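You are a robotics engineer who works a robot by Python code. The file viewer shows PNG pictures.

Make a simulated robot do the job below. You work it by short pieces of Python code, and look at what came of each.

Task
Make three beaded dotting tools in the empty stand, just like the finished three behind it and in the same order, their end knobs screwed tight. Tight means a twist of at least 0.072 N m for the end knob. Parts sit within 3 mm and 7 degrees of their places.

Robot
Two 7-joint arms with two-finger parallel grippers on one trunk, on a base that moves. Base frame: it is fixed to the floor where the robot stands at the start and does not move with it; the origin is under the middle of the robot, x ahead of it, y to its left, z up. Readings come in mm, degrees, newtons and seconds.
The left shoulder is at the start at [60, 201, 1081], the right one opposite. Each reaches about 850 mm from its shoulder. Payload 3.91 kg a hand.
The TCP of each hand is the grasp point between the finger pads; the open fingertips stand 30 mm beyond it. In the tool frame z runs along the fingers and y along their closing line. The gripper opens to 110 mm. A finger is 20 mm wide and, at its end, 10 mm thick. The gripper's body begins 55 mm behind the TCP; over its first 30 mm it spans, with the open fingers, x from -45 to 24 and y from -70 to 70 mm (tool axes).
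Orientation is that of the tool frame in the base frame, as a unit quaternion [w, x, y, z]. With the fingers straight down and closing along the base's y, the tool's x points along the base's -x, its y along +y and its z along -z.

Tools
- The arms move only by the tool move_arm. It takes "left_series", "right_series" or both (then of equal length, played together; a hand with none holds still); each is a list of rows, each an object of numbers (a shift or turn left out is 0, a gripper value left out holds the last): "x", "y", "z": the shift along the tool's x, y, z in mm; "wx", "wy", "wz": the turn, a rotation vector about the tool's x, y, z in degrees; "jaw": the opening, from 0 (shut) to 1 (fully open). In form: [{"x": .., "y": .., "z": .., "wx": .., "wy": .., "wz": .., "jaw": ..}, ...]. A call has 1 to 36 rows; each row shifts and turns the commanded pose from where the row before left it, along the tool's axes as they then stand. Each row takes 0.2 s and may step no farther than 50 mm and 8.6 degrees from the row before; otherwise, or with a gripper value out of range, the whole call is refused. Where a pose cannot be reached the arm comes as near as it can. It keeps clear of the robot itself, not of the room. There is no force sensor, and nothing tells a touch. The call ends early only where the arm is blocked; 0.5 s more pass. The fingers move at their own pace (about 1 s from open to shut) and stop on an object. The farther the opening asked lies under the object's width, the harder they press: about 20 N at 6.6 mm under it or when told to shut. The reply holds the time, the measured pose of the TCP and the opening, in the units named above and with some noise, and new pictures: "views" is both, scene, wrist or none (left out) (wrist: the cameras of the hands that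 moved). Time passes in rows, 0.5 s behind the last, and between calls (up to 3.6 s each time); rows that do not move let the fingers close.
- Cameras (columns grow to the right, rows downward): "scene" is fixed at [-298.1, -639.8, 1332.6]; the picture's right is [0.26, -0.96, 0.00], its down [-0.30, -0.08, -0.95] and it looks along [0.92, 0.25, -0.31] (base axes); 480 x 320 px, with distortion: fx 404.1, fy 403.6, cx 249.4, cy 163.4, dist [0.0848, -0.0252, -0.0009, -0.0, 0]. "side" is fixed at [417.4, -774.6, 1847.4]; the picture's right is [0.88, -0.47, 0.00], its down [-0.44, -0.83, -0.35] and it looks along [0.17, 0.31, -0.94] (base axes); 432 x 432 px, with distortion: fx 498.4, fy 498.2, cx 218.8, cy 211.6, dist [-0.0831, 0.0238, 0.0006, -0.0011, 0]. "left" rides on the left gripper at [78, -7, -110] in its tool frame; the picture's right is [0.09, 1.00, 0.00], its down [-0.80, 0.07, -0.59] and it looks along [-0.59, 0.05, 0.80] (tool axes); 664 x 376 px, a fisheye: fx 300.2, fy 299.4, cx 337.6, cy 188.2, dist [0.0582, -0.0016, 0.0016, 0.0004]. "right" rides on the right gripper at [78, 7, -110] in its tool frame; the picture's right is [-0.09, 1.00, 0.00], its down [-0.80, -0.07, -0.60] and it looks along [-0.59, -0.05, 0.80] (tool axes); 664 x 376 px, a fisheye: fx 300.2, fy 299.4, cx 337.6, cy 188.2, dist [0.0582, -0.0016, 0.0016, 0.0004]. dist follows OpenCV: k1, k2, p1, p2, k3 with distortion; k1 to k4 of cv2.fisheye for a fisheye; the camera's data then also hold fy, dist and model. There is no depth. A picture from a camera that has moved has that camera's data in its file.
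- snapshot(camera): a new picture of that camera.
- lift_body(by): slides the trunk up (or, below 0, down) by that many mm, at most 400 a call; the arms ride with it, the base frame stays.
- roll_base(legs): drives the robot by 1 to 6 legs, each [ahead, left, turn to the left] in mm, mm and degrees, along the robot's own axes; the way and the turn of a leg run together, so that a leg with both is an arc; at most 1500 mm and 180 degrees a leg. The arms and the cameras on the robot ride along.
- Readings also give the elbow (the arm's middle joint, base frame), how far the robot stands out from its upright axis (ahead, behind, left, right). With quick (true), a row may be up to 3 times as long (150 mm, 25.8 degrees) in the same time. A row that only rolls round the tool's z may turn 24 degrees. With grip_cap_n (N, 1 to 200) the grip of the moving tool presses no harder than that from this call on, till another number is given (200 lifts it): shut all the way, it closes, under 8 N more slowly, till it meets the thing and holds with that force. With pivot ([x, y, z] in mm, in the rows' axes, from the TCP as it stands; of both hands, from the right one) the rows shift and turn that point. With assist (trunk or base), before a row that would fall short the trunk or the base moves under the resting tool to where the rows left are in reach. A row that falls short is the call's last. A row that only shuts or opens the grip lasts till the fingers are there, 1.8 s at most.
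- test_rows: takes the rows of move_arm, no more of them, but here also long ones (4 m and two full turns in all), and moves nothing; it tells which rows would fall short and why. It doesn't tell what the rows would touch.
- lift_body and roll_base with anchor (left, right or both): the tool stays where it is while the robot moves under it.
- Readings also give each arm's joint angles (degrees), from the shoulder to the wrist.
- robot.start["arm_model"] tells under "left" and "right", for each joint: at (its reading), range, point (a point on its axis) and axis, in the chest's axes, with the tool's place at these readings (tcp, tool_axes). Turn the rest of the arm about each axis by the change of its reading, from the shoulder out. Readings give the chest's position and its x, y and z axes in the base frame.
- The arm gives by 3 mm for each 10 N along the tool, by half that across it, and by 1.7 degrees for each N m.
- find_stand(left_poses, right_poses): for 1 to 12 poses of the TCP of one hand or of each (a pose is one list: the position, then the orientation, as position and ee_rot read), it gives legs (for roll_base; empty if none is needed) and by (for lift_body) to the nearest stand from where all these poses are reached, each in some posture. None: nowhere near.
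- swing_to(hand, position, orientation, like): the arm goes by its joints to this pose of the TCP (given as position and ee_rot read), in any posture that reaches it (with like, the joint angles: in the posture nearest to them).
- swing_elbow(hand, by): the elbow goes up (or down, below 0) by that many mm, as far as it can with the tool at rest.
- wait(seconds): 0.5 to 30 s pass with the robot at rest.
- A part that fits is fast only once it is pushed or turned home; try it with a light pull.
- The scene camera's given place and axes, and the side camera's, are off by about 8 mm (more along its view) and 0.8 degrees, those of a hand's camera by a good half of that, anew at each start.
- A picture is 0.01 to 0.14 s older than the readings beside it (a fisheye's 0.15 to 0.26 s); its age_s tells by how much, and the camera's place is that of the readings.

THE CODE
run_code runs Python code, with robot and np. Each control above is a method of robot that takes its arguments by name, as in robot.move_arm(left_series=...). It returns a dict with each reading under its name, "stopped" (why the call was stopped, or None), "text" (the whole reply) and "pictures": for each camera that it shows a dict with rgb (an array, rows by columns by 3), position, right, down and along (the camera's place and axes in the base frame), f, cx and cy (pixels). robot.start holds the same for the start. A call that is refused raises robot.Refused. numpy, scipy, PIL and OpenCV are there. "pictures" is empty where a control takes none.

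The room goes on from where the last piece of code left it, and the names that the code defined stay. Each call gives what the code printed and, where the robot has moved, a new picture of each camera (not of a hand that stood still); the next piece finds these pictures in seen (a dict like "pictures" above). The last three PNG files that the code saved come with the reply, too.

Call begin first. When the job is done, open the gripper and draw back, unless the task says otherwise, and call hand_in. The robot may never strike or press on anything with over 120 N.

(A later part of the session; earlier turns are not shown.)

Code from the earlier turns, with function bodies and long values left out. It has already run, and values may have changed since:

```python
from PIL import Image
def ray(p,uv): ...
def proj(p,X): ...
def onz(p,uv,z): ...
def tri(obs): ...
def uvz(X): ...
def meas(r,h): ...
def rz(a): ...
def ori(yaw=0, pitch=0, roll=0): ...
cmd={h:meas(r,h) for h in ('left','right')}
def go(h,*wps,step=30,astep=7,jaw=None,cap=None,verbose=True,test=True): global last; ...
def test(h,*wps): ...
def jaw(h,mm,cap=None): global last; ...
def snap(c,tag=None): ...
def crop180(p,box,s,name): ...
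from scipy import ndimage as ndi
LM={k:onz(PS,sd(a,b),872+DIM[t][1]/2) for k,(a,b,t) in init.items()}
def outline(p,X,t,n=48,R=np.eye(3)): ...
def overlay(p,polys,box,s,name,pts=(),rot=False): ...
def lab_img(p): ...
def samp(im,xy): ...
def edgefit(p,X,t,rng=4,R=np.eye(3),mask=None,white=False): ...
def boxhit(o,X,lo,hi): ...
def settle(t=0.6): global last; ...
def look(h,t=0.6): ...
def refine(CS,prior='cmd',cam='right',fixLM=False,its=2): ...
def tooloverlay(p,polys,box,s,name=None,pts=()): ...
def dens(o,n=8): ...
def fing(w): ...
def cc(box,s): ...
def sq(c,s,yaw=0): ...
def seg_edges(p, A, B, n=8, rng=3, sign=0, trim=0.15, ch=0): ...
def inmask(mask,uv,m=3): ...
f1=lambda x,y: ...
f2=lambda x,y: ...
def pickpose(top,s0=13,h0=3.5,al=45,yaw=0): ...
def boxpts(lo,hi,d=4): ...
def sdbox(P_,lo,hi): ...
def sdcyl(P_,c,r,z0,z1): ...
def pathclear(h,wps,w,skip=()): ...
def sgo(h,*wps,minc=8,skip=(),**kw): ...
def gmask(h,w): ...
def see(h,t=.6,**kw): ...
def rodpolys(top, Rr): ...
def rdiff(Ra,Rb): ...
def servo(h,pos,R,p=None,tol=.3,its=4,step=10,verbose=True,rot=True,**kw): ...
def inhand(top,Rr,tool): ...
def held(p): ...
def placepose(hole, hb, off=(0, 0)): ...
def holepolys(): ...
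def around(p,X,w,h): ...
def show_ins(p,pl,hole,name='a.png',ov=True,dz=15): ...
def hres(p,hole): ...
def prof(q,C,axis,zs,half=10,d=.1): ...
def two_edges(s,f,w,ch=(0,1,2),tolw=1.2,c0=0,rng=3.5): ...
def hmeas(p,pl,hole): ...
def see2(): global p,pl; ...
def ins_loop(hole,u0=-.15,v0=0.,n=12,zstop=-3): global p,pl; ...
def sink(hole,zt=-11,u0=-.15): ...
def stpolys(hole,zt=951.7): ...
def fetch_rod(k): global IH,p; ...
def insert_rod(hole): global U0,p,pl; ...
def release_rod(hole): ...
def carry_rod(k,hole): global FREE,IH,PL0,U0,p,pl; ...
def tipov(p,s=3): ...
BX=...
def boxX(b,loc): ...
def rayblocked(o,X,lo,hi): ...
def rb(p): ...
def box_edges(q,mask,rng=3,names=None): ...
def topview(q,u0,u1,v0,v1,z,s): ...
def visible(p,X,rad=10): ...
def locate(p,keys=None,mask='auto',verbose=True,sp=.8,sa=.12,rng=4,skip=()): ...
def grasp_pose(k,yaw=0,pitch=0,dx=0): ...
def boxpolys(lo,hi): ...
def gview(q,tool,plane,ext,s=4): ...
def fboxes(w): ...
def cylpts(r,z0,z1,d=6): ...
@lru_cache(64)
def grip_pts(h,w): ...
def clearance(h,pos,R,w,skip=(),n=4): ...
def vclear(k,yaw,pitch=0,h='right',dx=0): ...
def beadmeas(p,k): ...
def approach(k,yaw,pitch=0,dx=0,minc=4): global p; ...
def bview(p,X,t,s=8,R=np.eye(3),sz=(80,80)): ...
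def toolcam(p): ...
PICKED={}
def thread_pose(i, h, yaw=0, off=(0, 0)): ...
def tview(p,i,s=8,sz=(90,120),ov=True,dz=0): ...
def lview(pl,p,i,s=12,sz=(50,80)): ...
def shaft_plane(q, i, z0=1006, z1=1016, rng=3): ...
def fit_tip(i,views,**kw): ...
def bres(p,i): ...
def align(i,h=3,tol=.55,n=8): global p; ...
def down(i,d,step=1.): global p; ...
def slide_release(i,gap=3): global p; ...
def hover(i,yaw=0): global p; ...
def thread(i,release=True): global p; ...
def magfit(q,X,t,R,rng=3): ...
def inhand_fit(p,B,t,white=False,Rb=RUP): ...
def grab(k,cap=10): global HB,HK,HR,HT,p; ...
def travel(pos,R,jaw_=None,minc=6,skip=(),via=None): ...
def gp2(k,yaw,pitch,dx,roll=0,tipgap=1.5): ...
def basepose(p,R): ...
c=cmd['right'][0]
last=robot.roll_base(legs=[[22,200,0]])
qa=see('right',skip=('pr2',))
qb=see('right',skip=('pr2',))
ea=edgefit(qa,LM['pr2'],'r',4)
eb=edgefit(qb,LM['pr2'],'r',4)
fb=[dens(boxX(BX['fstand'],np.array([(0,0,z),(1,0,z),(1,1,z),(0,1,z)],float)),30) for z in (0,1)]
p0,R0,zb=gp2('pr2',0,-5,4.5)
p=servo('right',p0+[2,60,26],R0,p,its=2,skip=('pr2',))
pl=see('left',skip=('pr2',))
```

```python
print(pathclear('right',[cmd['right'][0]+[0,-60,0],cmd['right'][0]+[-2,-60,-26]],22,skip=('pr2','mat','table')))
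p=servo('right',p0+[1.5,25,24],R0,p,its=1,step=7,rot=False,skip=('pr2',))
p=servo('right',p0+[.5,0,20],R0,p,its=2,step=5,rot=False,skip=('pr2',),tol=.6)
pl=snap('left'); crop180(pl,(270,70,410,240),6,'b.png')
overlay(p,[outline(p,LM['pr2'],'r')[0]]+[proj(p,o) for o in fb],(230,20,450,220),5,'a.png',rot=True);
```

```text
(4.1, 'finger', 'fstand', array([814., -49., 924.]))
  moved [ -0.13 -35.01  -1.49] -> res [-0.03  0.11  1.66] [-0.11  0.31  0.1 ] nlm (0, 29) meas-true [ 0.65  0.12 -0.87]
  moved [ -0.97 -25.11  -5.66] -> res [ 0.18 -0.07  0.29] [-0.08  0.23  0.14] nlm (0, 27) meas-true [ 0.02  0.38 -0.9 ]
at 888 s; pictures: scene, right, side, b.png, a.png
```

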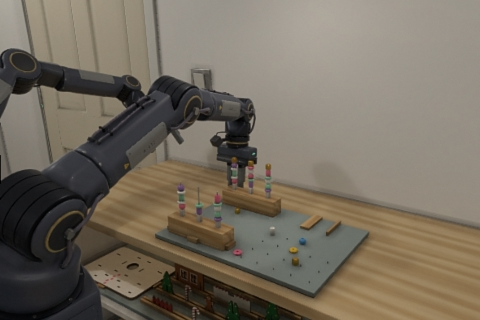

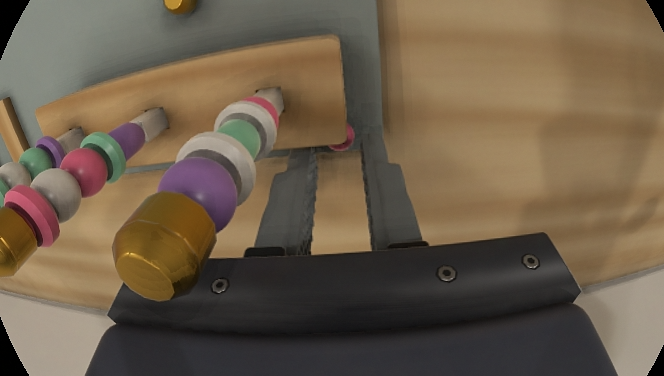

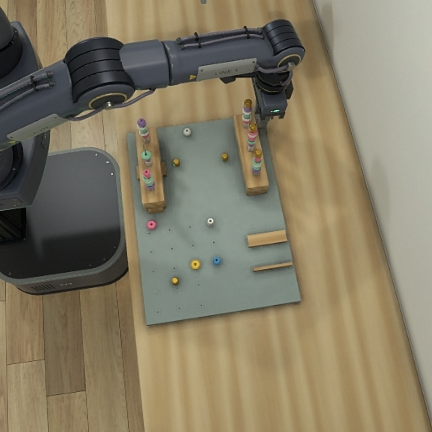

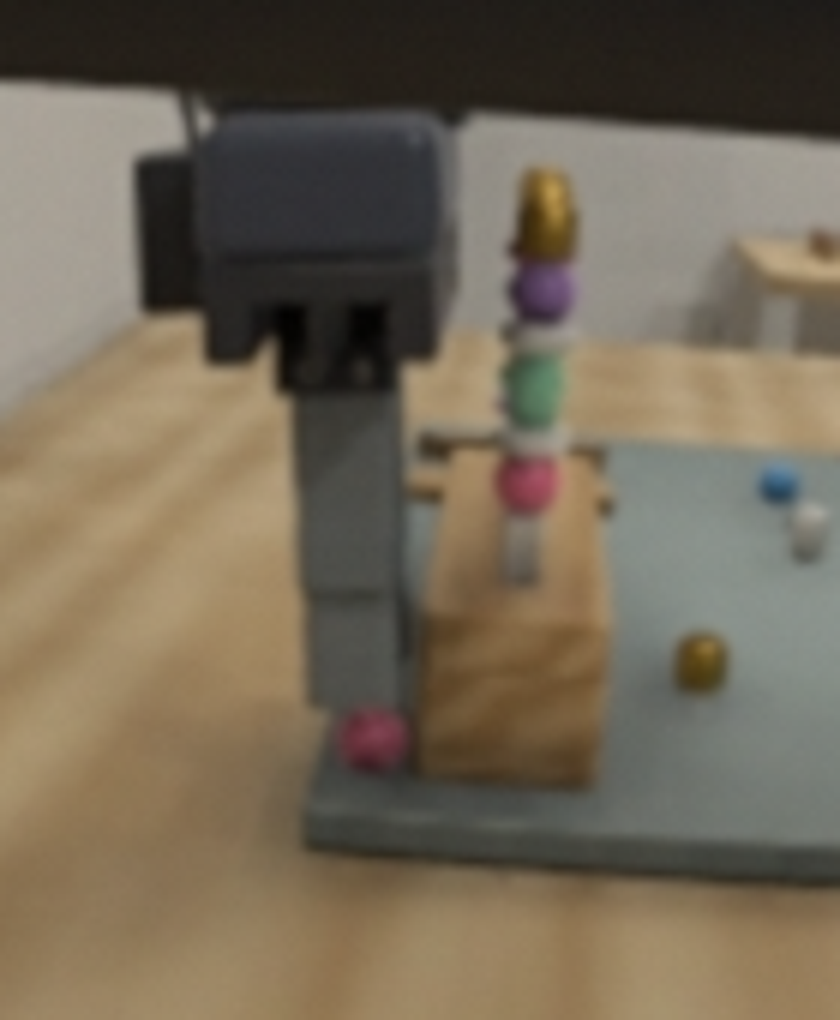

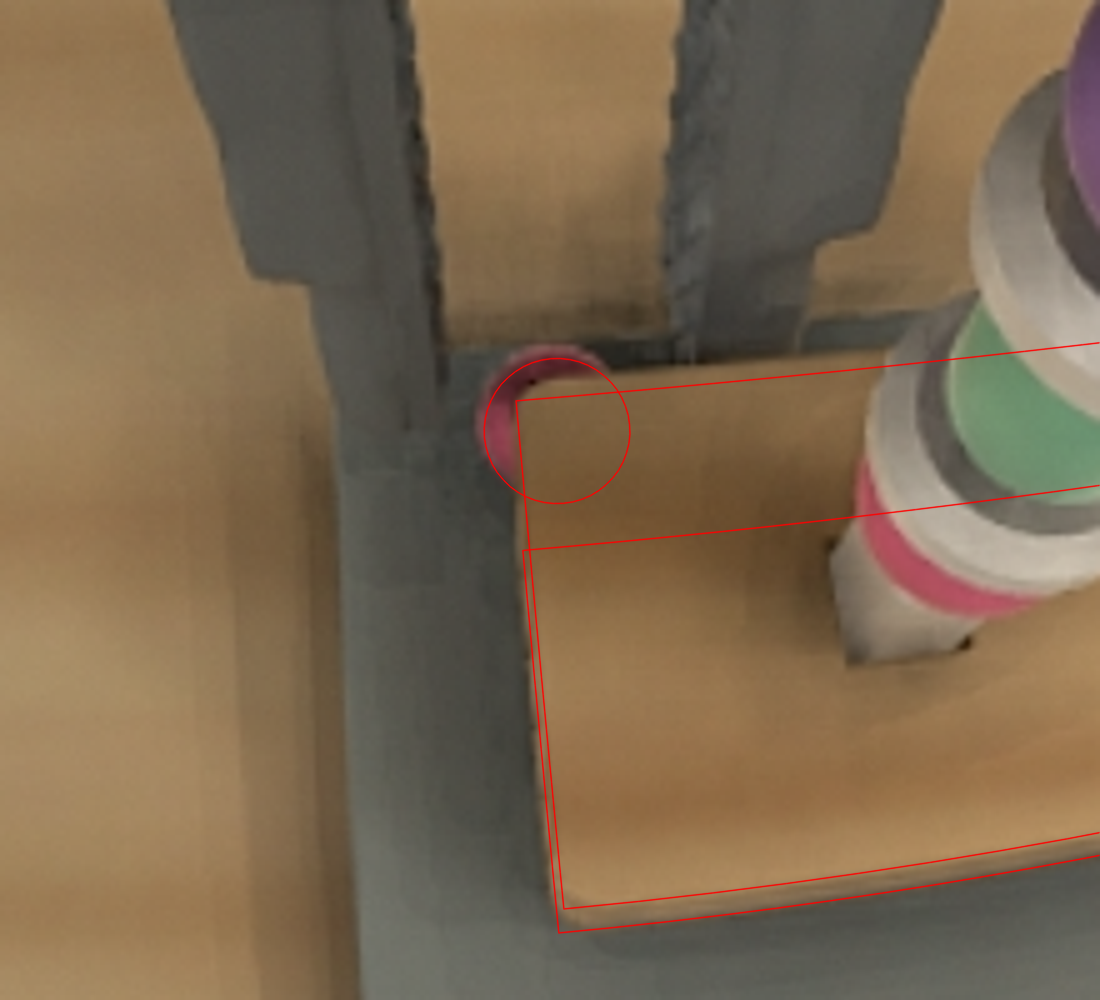

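```python
def partial(q,X):
    off=np.zeros(2)
    o,nr=outline(q,X,'r',n=64); im=lab_img(q)
    for it in range(3):
        s=np.arange(-5,5.01,.25); v=samp(im,(o+off)[:,None]+s[None,:,None]*nr[:,None])
        g=-ndi.gaussian_filter1d(v[...,1],2.5,axis=1,order=1,mode='nearest')*4; j=g[:,4:-4].argmax(1)+4; n=np.arange(len(o))
        outside=v[n,np.minimum(j+8,len(s)-1)]; inside=v[n,np.maximum(j-8,0)]
        P3=q['position']+ray(q,o+off)*np.linalg.norm(X-q['position'])
        ok=(g[n,j]>3)&(inside[:,1]>14)&~rayblocked(q['position'],P3,[750,-220,890],[799.5,-41,936])
        x=np.linalg.lstsq(nr[ok],s[j][ok],rcond=None)[0]; off+=x
    return onz(q,proj(q,X)+off,X[2])-X,ok.sum()
def rel():
    d,n=partial(p,LM['pr2']); e=p['tool'][0]-d-p0; print('bead-based res',e,'map res',p['tool'][0]-p0,n); return e
e=rel()
for h,g in ((10,1),(4,1),(0,1),(0,.7),(0,.7),(0,.7),(0,.7)):
    if h==0 and abs(e[0])<1 and abs(e[1])<.45 and abs(e[2])<.8: break
    go('right',cmd['right'][0]-(e-[0,0,h])*g,step=3,verbose=False); p=see('right',verbose=False,skip=('pr2',)); e=rel()
pl=snap('left'); crop180(pl,(270,70,410,240),6,'b.png')
overlay(p,[outline(p,LM['pr2'],'r')[0]],(290,110,390,200),9,'a.png',rot=True);
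```

```text
bead-based res [-0.71 -0.42 20.29] map res [ 0.68 -0.07 20.29] 32
bead-based res [0.58 0.21 9.86] map res [1.82 0.54 9.86] 29
bead-based res [-1.52 -0.52  3.63] map res [ 0.16 -0.09  3.63] 15
bead-based res [-0.37  0.15  1.05] map res [1.33 0.57 1.05] 24
bead-based res [-0.27  0.81  0.26] map res [1.28 1.16 0.26] 22
bead-based res [ 0.19 -0.62 -0.41] map res [ 1.6  -0.25 -0.41] 12
bead-based res [ 0.08 -0.18 -0.36] map res [ 1.53  0.32 -0.36] 20
at 896 s; pictures: scene, right, side, b.png, a.png
```

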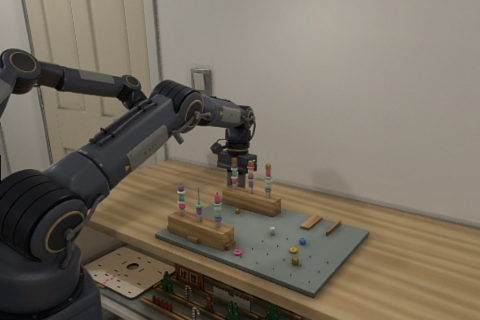

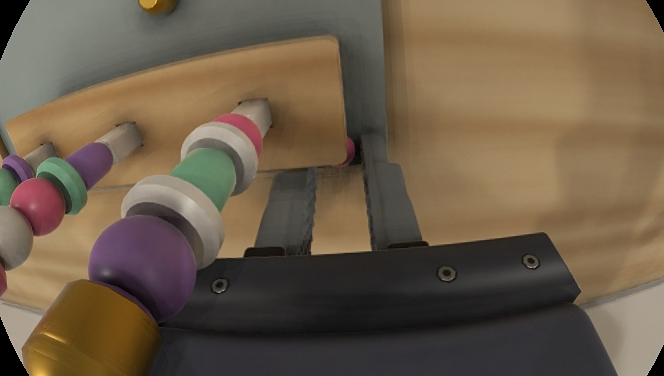

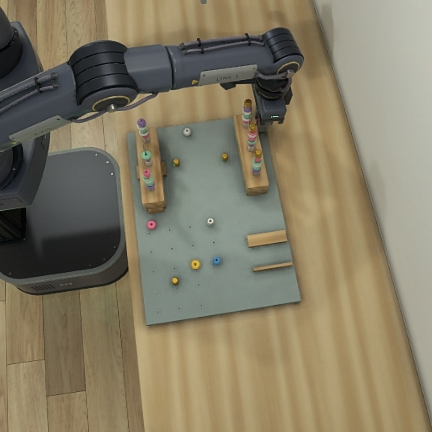

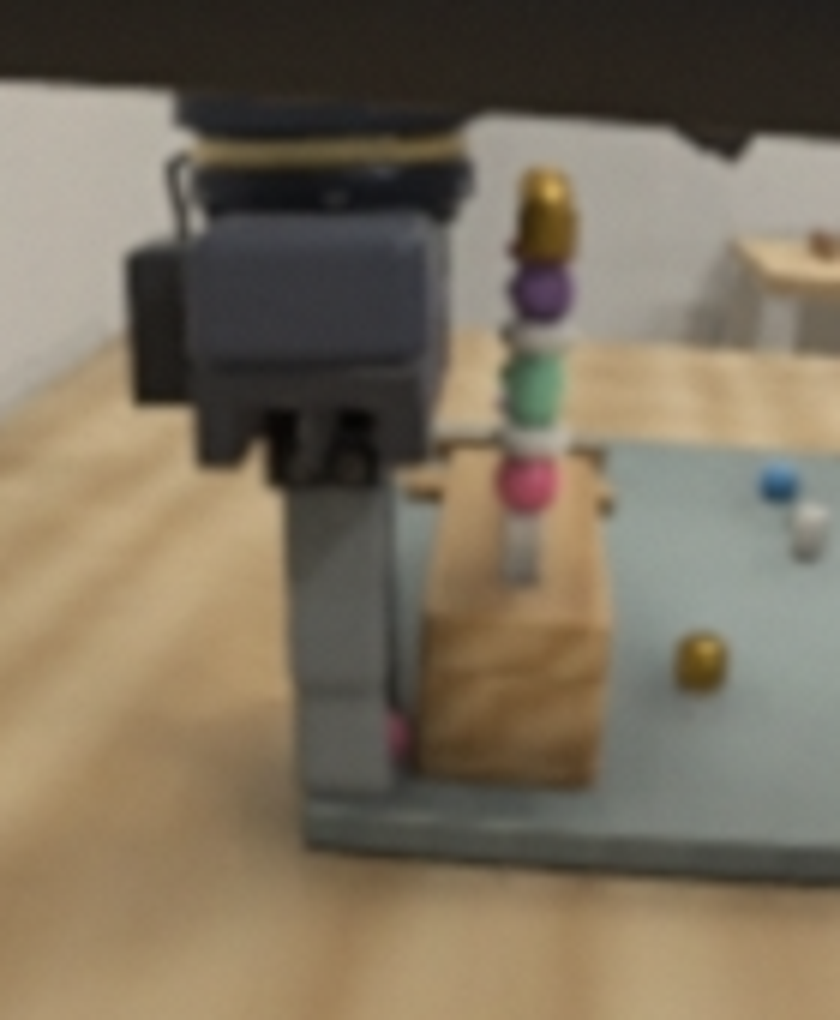

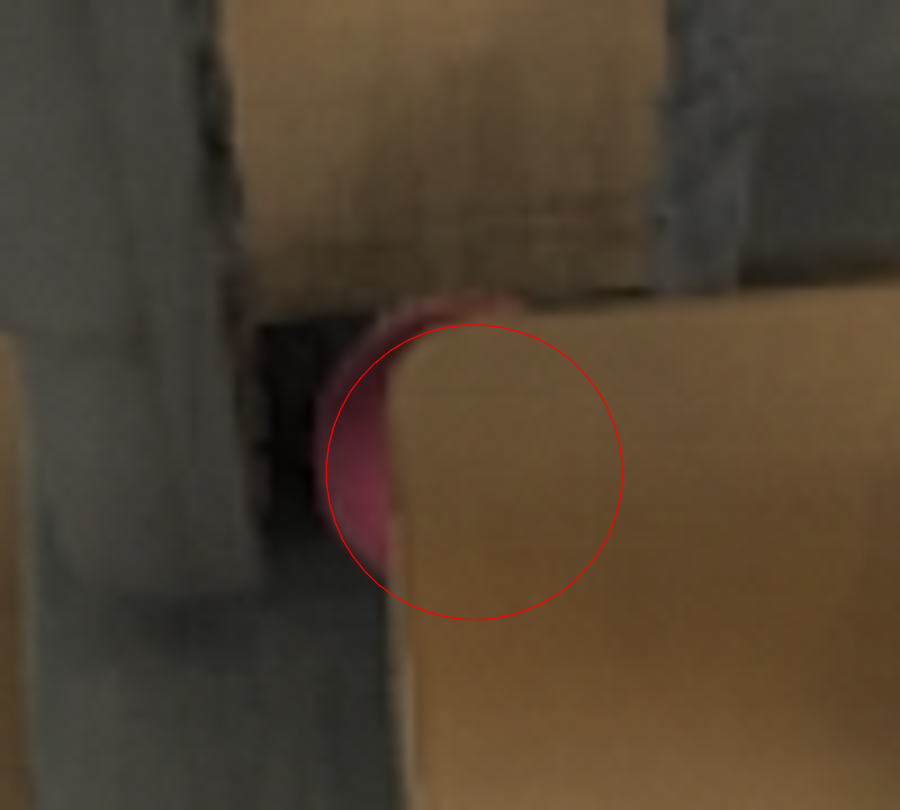

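```python
w=jaw('right',0,cap=10); print(w); assert 14<w<17
p=see('right',skip=('pr2',)); HR=p['tool'][1].T@rz(0); print('meas-based z',(p['meas'][1].T@(LM['pr2']-p['meas'][0])),'vis',p['tool'][1].T@(LM['pr2']-p['tool'][0]))
PICKED['pr2']=LM.pop('pr2'); HT='r';HK='pr2'
c=cmd['right'][0]
sgo('right',c+[1.5,0,20],step=3,minc=2,skip=('mat','table'),verbose=False); sgo('right',c+[2,90,26],step=10,minc=2,skip=('mat','table'))
p=see('right'); HB,e=inhand_fit(p,np.array([4.5,-.18,24.6]),'r',Rb=HR); print(HB,e,p['w'])
Image.fromarray(bview(toolcam(p),HB,'r',9,HR)).save('a.png')
pl=see('left'); X=p['tool'][0]+p['tool'][1]@HB
ft=[dens([p['tool'][0]+p['tool'][1]@np.array(a,float) for a in ((10,18,3),(10,18,30),(-10,18,30),(-10,18,3))])]
overlay(pl,[outline(pl,X,'r')[0]]+[proj(pl,o) for o in ft],around(pl,X,70,70),12,'b.png',rot=True);
```

```text
14.4
loc 465 0 25 d [ 1.49 -0.34  1.17  0.   -0.02 -0.01] rms None
meas-based z [ 4.75 -1.14 24.41] vis [ 6.13 -0.79 25.71]
right at [819.19  41.35 948.88] err [-0.13  1.59  0.42] [-0.16  0.13  0.11] w 14.4 J [-16.1, 78.0, -4.8, 21.6, -13.4, 91.0, 16.7] chestz 1080.7
loc 466 1 32 d [ 0.06  0.44 -0.74  0.   -0.12  0.06] rms 0.78
[ 5.34 -0.17 24.6 ] {'uv': array([337.12, 148.42]), 'off': array([-0.14, -1.48]), 'grow': np.float64(0.23804769092501862), 'rms': 0.15299597042370583} 14.4
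loc 467 5 84 d [-1.23 -2.23  2.22 -0.01  0.07 -0.03] rms 0.69
at 903 s; pictures: scene, right, side, a.png, b.png
```

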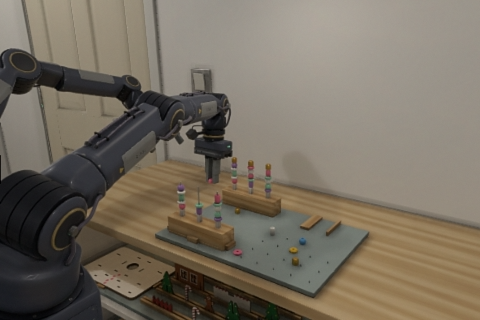

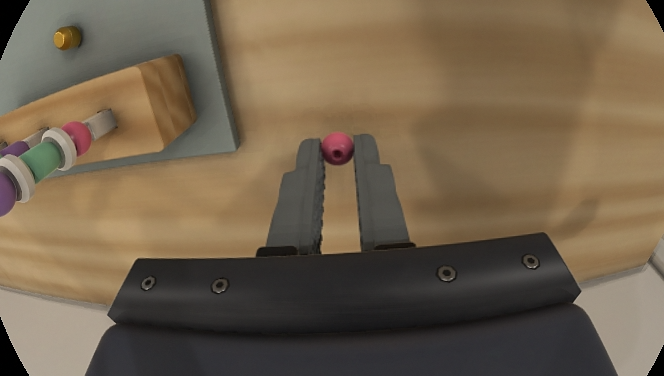

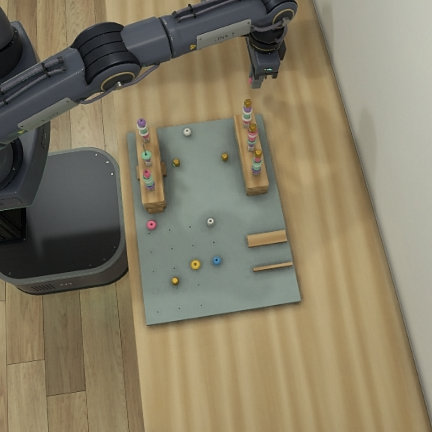

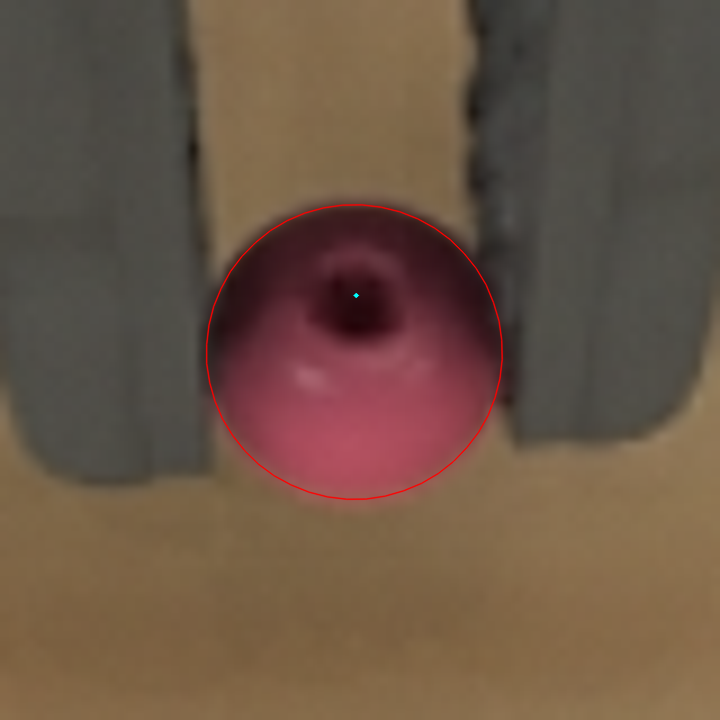

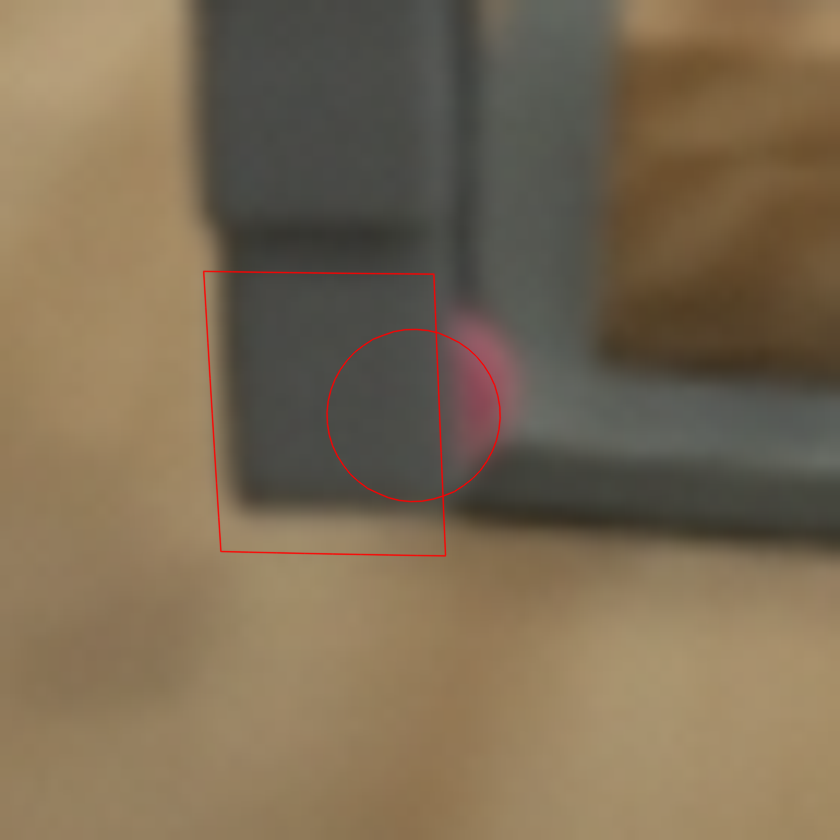

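```python
HB,e=inhand_fit(p,np.array([5.,-.18,25.1]),'r',Rb=HR); print(HB)
sgo('left',([700,350,1080],ori(-90,35)),([560,400,1080],ori(-90,35)),verbose=False)
sgo('right',[790,55,1000],[700,55,1090],verbose=False)
hover(2)
```

```text
[ 5.06 -0.2  25.1 ]
loc 468 5 64 d [ 0.22 -0.38 -0.16  0.01 -0.01  0.05] rms 0.08
  moved [ 2.71 -1.22 -0.83] -> res [ 0.03 -1.03 -0.61] [ 0.02  0.05 -0.29] nlm (5, 65) meas-true [-0.15 -0.5   0.2 ]
slip [-0.02 -0.06  0.  ]
shaft off 0.40 score 7.1
at 912 s; pictures: scene, right, left, side, c.png
```

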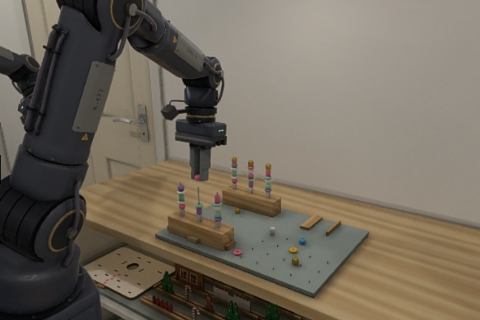

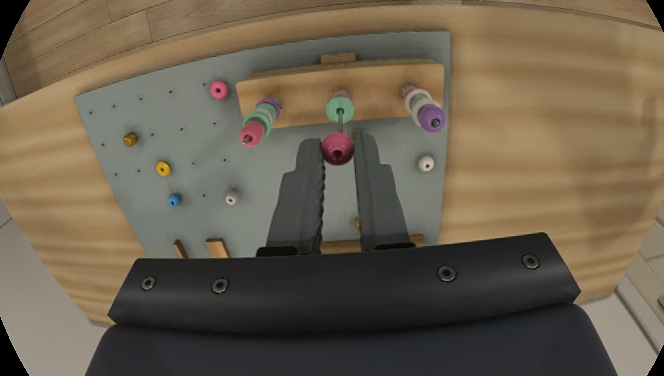

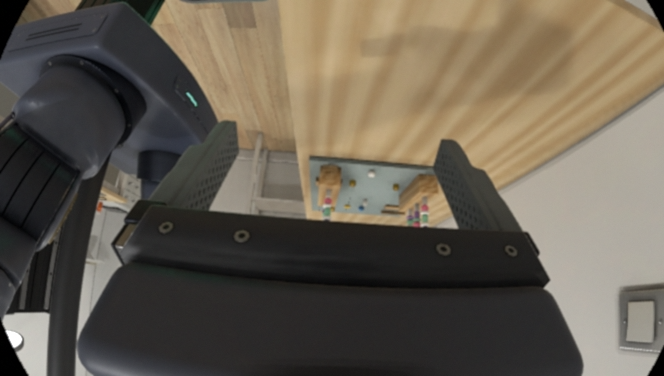

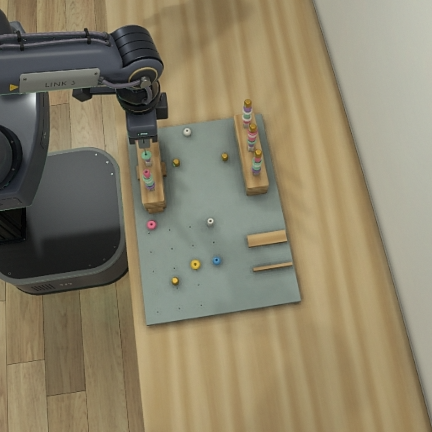

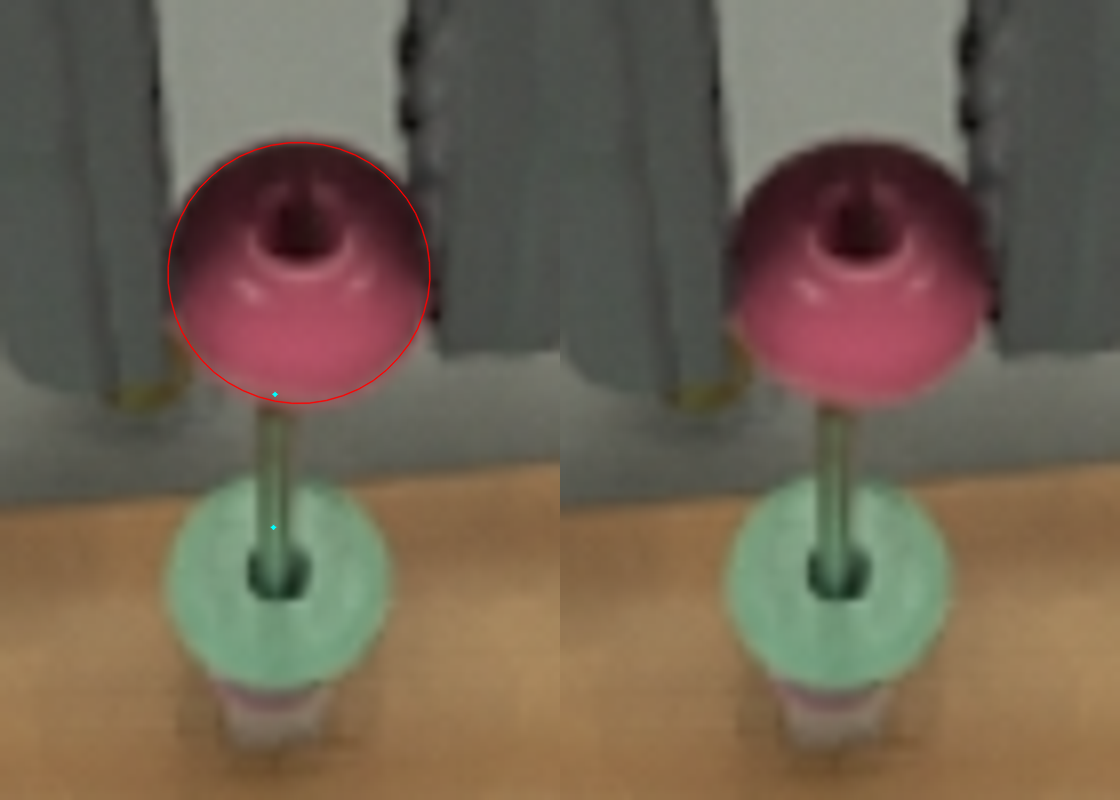

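```python
thread(2)
print([(y,vclear('wr1',y)) for y in (-90,-75,-60,75,90)])
p=approach('wr1',-75); grab('wr1'); HB[1]=-.18; hover(2)
```

```text
res [1.06 0.23 2.05] (5, 62)
  res [ 0.62 -0.6   3.72] (5, 63)
  res [-0.59 -0.61  3.21] (5, 61)
  res [ 0.5  -0.11  2.56] (5, 61)
  aligned [ 0.5  -0.11 -0.44]
  res [ 0.42  0.27 -1.  ] true-cmd [-1.81  0.02  1.55] slip [0. 0. 0.] w 14.4
  res [ 0.65  0.27 -6.53] true-cmd [-1.6   0.01  0.01] slip [ 0.01 -0.    0.  ] w 14.4
  res [  0.53   0.75 -13.02] true-cmd [-1.73  0.49  0.53] slip [-0.    0.01  0.  ] w 14.4
  res [  1.07   0.17 -32.52] slip [ 0.06 -0.03  0.  ] (4, 53)
  res [ -0.45  -0.18 -41.61] slip [ 0.08 -0.03  0.  ] (4, 51)
open 25.4
[(-90, (19.3, 'body', 'rs1')), (-75, (23.1, 'body', 'rs1')), (-60, (20.9, 'body', 'rs1')), (75, (20.1, 'body', 'rs1')), (90, (19.3, 'body', 'rs1'))]
loc 481 0 42 d [-0.38 -1.58 -0.02 -0.06  0.05 -0.05] rms None
bead re-measured [0.45 0.74 0.  ] rms 0.07 grow 0.24
  moved [  2.53   0.39 -23.38] -> res [ 0.11  1.13 -1.25] [-0.09 -0.11  0.09] nlm (0, 37) meas-true [-0.91  0.44  0.35]
  moved [ -0.11  -1.13 -11.15] -> res [ 1.33 -1.06 -0.27] [-0.08 -0.09  0.07] nlm (0, 39) meas-true [-0.19  0.45  0.57]
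  res(tool) [-0.23  0.47  0.21] (0, 38)
  res(tool) [ 0.35 -0.41  0.25] (0, 38)
width 15.2
expected in hand [-0.51  0.29 24.66]
in hand [-0.32 -0.17 24.66] rms 0.26 grow 0.15 w 15.2
loc 488 4 71 d [-0.33 -0.33  0.22 -0.03  0.01  0.07] rms 0.08
  moved [-0.16  0.77  1.34] -> res [-0.17  0.08  0.06] [-0.02  0.02  0.07] nlm (5, 70) meas-true [-0.94  0.4   0.38]
slip [-0.03 -0.03  0.  ]
shaft off 0.05 score 9.1
at 952 s; pictures: scene, right, side, b.png, a.png, c.png
```

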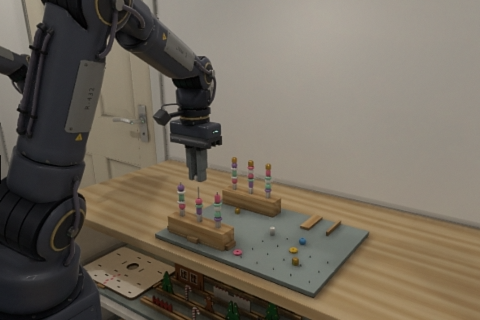

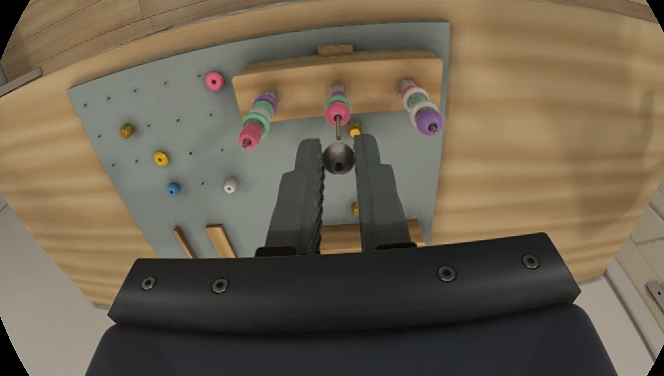

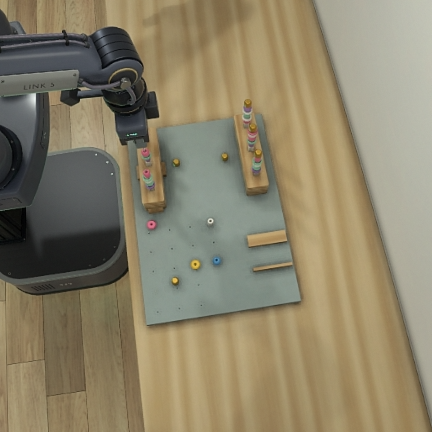

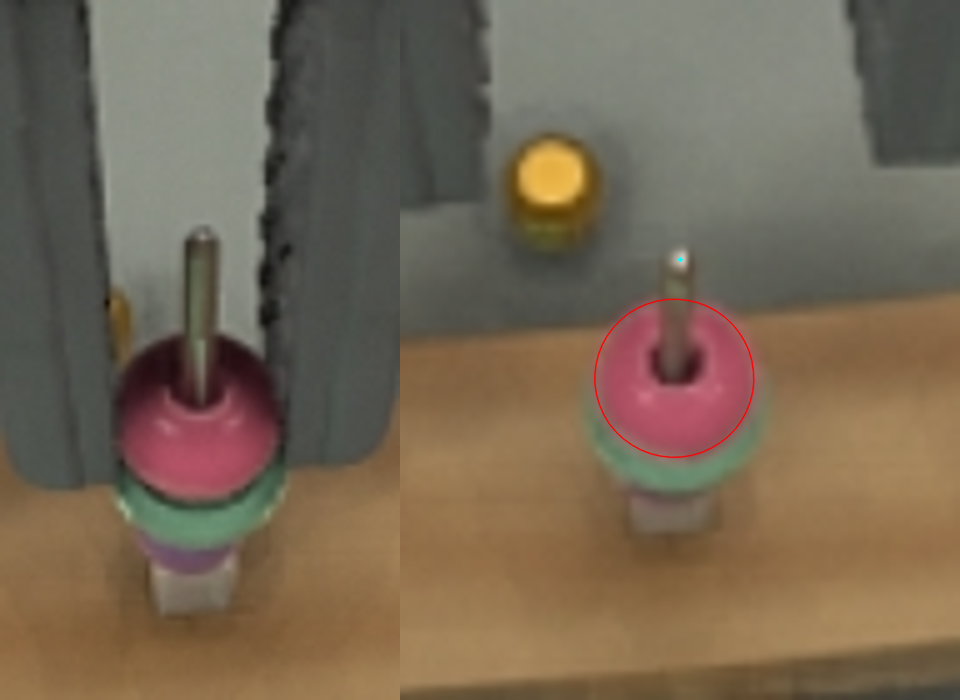

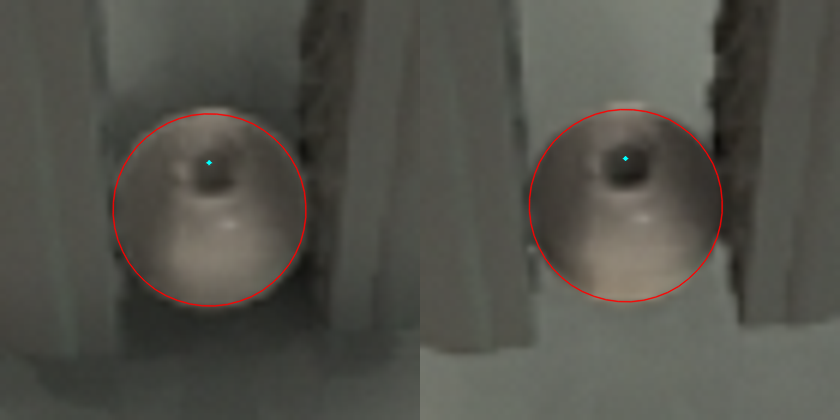

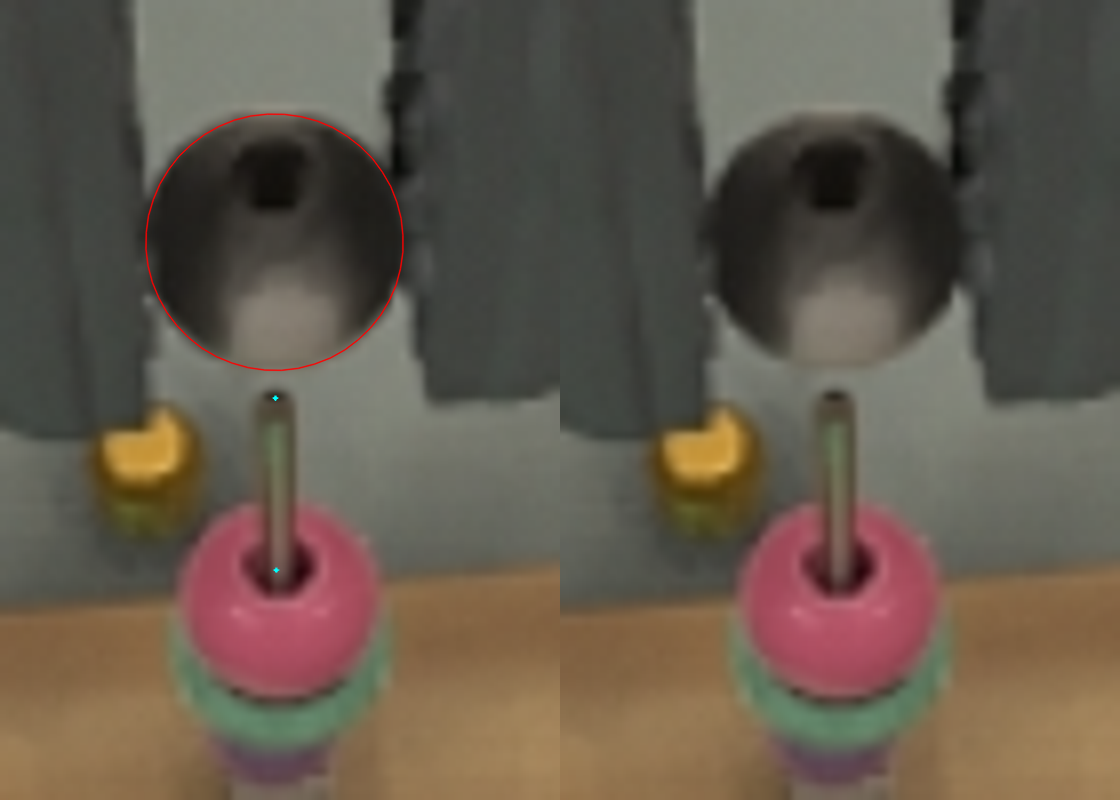

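```python
thread(2)
for y in (55,65,75,85,95):
    for dx in (0,-2,-4): print(y,dx,clearance('right',*grasp_pose('pd',y,0,dx),25,skip=('pd','mat','table'),n=3))
```

```text
res [-1.1   0.23  4.46] (5, 67)
  res [-0.01  0.49  3.05] (4, 67)
  aligned [-0.01  0.49  0.05]
  res [-0.93  0.43 -0.53] true-cmd [-1.26  0.25  1.39] slip [-0.07 -0.05  0.  ] w 15.2
  res [-1.04  0.81 -5.64] true-cmd [-1.37  0.56  0.28] slip [-0.05 -0.02  0.  ] w 15.2
  res [ -0.31   0.51 -12.54] true-cmd [-0.62  0.29  0.38] slip [-0.02 -0.02  0.  ] w 15.2
  res [  0.2   -0.28 -26.27] slip [-0.02 -0.05  0.  ] (4, 54)
open 25.9
55 0 [(2.7, 'body', 'rs3'), (7.7, 'finger', 'cleat2'), (8.9, 'body', 'r3')]
55 -2 [(4.7, 'body', 'rs3'), (9.7, 'finger', 'cleat2'), (9.8, 'finger', 'pin548_0')]
55 -4 [(6.7, 'body', 'rs3'), (9.1, 'finger', 'pin548_0'), (11.7, 'finger', 'cleat2')]
65 0 [(6.3, 'body', 'rs3'), (10.3, 'finger', 'cleat2'), (12.4, 'body', 'r3')]
65 -2 [(8.3, 'body', 'rs3'), (12.0, 'finger', 'pin548_0'), (12.3, 'finger', 'cleat2')]
65 -4 [(10.3, 'body', 'rs3'), (11.4, 'finger', 'pin548_0'), (13.1, 'finger', 'pin590_0')]
75 0 [(8.0, 'body', 'rs3'), (10.1, 'finger', 'pin548_0'), (12.7, 'finger', 'cleat2')]
75 -2 [(9.1, 'finger', 'pin548_0'), (10.0, 'body', 'rs3'), (12.7, 'finger', 'pin590_0')]
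75 -4 [(8.5, 'finger', 'pin548_0'), (12.0, 'body', 'rs3'), (12.7, 'finger', 'pin590_0')]
85 0 [(7.4, 'finger', 'pin548_0'), (7.8, 'body', 'rs3'), (11.3, 'finger', 'pin590_0')]
85 -2 [(6.3, 'finger', 'pin548_0'), (9.8, 'body', 'rs3'), (11.2, 'finger', 'pin590_0')]
85 -4 [(5.5, 'finger', 'pin548_0'), (11.2, 'finger', 'pin590_0'), (11.8, 'body', 'rs3')]
95 0 [(4.6, 'finger', 'pin548_0'), (5.6, 'body', 'rs3'), (11.4, 'finger', 'pin590_0')]
95 -2 [(3.3, 'finger', 'pin548_0'), (7.6, 'body', 'rs3'), (10.3, 'finger', 'pin590_0')]
95 -4 [(2.7, 'finger', 'pin548_0'), (9.4, 'finger', 'pin590_0'), (9.6, 'body', 'rs3')]
at 966 s; pictures: scene, right, side, b.png
```

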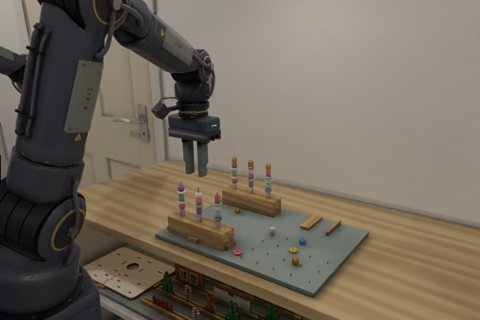

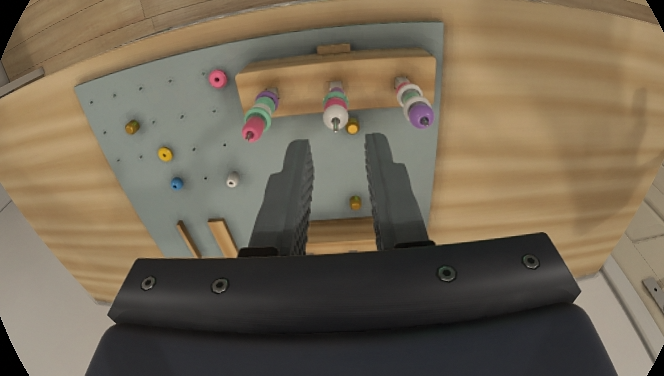

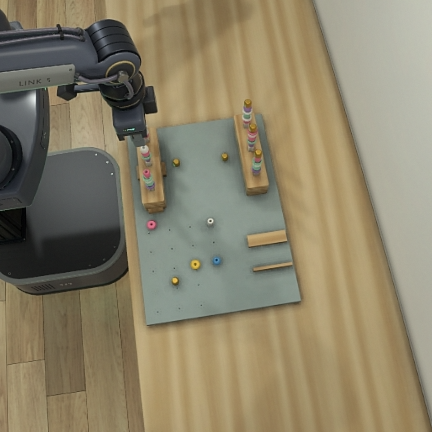

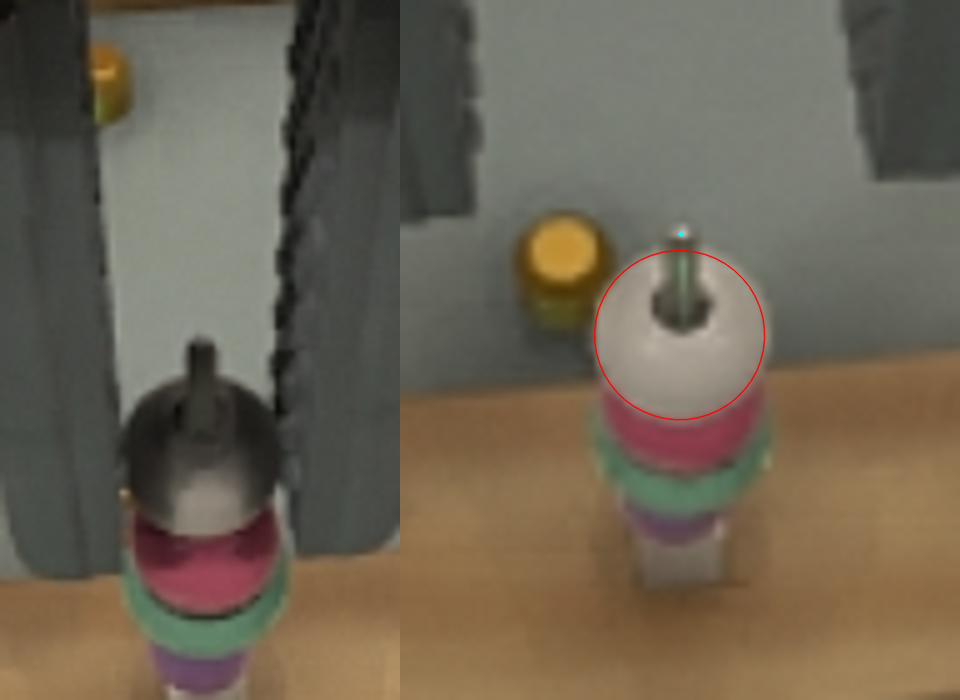

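```python
p=approach('pd',75,dx=-2); grab('pd'); HB[1]=-.18; hover(2)
```

```text
loc 498 2 25 d [ 0.58 -0.44 -0.39  0.04  0.07  0.04] rms 0.1
bead re-measured [ 0.01 -0.25  0.  ] rms 0.10 grow 0.12
  moved [  0.82   1.22 -27.31] -> res [-0.71  0.47  0.38] [-0.05  0.19 -0.05] nlm (2, 18) meas-true [ 0.48 -0.09  0.52]
  moved [ 0.71 -0.47 -5.38] -> res [-0.01  1.03  0.79] [-0.06  0.18 -0.06] nlm (2, 18) meas-true [0.3  0.6  0.31]
  res(tool) [ 0.33 -0.34  0.21] (2, 16)
width 18.3
expected in hand [-2.41  0.36 27.19]
in hand [-2.78 -0.13 27.19] rms 0.16 grow 0.21 w 18.2
loc 504 4 71 d [-0.52  0.12  0.06 -0.08  0.08 -0.02] rms 0.32
  moved [ 1.49 -1.2  -0.77] -> res [-0.45 -0.31 -0.14] [-0.04 -0.01  0.02] nlm (3, 71) meas-true [ 0.65 -0.1  -0.45]
slip [0.18 0.   0.  ]
shaft off -0.15 score 16.7
at 987 s; pictures: scene, right, side, a.png, c.png
```

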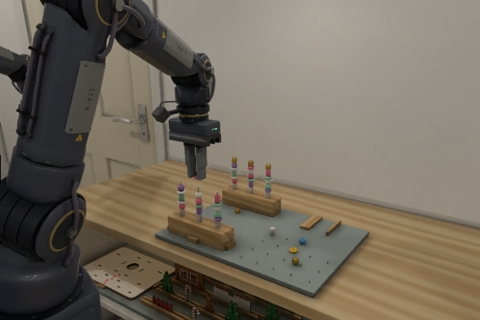

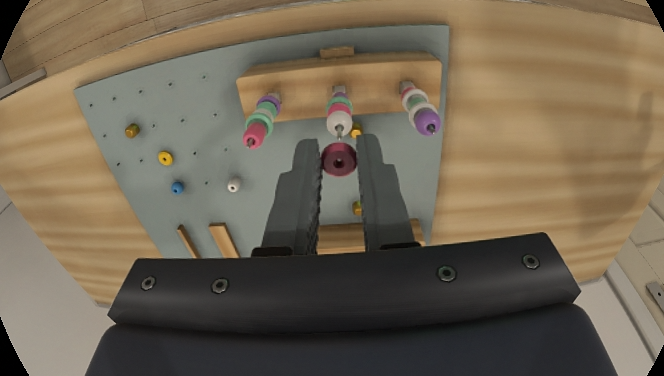

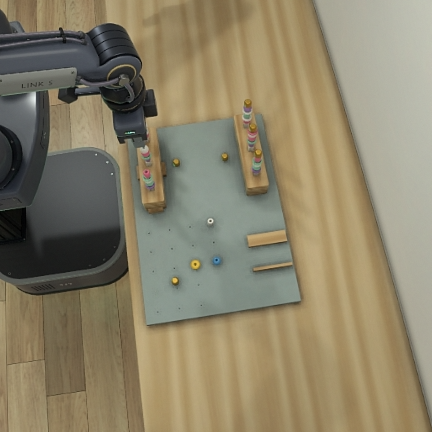

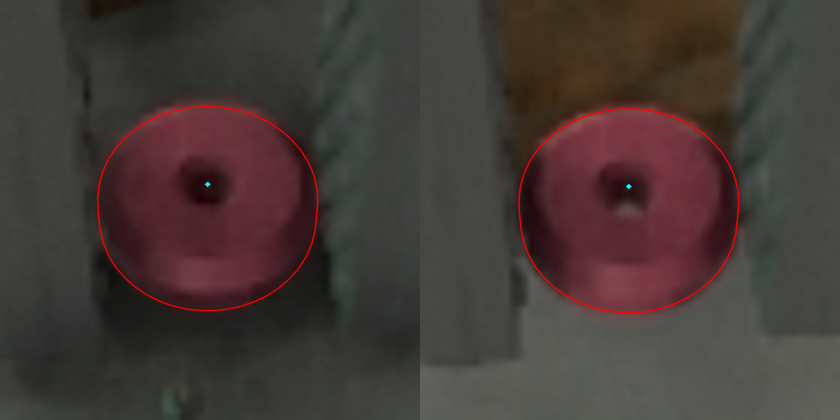

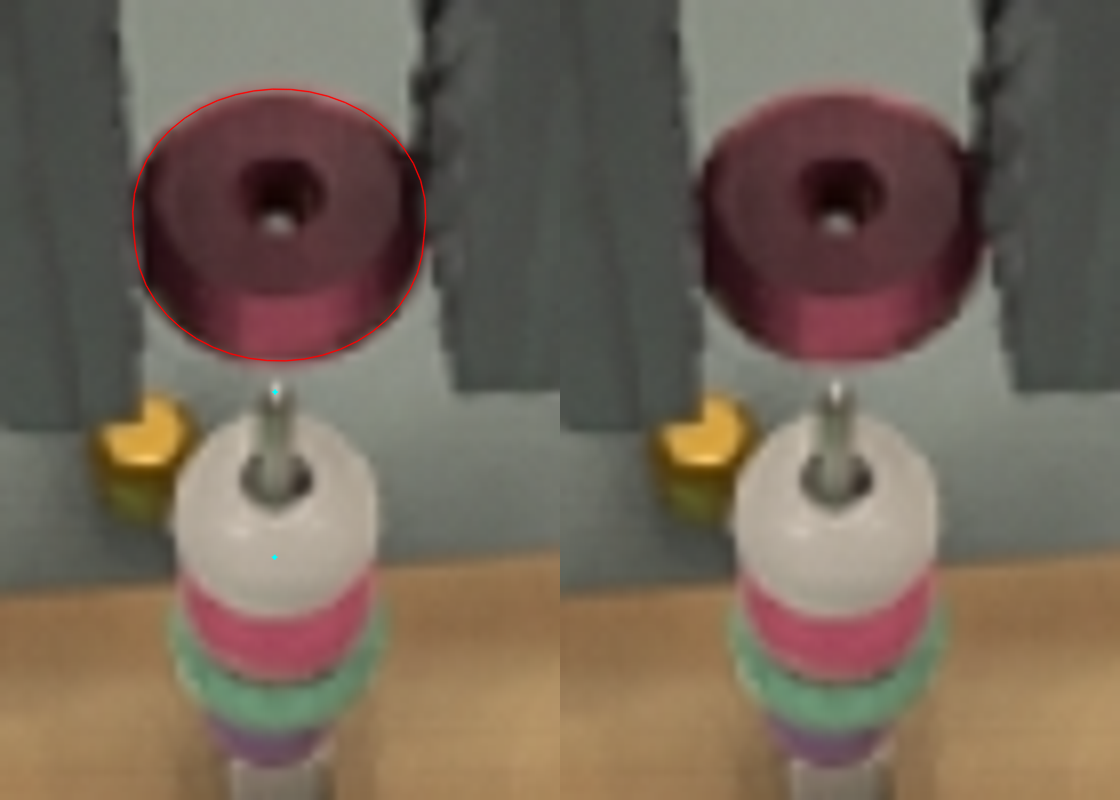

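```python
thread(2)
sgo('right',[540,-128,1095],([505,-128,1050],ori(0,40)),jaw=110,verbose=False)
qf=see('right'); crop180(qf,(200,30,480,250),4.5,'a.png')
for k in ('k1','k2'):
    out=[]
    for yaw in range(-100,101,10):
        for pitch in (-20,-10,0,10,20):
            for roll in (0,):
                R=ori(yaw,pitch); c=np.r_[LM[k][:2],896+10*abs(np.sin(np.radians(pitch)))*.5]; p0=c-30*R[:,2]
                cl=clearance('right',p0,R,21,skip=(k,'mat','table'),n=1)[0]; out.append((cl[0],yaw,pitch,cl[1:]))
    out.sort(reverse=True); print(k,out[:8])
```

```text
res [-0.16 -0.02  2.28] (3, 65)
  aligned [-0.16 -0.02 -0.72]
  res [ 0.6  -0.18 -1.92] true-cmd [-0.83  0.45  0.14] slip [0.26 0.05 0.  ] w 17.5
  res [-0.31 -0.48 -6.1 ] true-cmd [-1.75  0.1  -0.05] slip [0.25 0.03 0.  ] w 17.5
  res [ -0.06  -0.1  -12.69] true-cmd [-1.49  0.53 -0.24] slip [0.24 0.04 0.  ] w 17.5
open 27.9
loc 512 2 44 d [ 0.85 -0.69 -0.27  0.01  0.09 -0.01] rms 0.39
k1 [(15.2, 0, -20, ('finger', 'cleat1')), (14.7, 0, -10, ('finger', 'cleat1')), (14.4, 10, -20, ('finger', 'cleat1')), (13.9, 10, -10, ('finger', 'cleat1')), (12.4, 20, -20, ('finger', 'cleat1')), (11.9, 20, -10, ('finger', 'cleat1')), (11.6, -10, -20, ('finger', 'cleat1')), (11.2, -10, -10, ('finger', 'cleat1'))]
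k2 [(12.6, -30, 20, ('finger', 'fstand')), (10.5, 40, 20, ('finger', 'fstand')), (10.5, -40, 20, ('finger', 'fstand')), (9.9, 0, 10, ('cam', 'rs2')), (9.2, -20, 10, ('body', 'ft0')), (9.0, 10, 10, ('cam', 'rs2')), (8.0, -10, 10, ('body', 'ft0')), (7.4, 20, 10, ('body', 'ft1'))]
at 1001 s; pictures: scene, right, side, b.png, a.png
```

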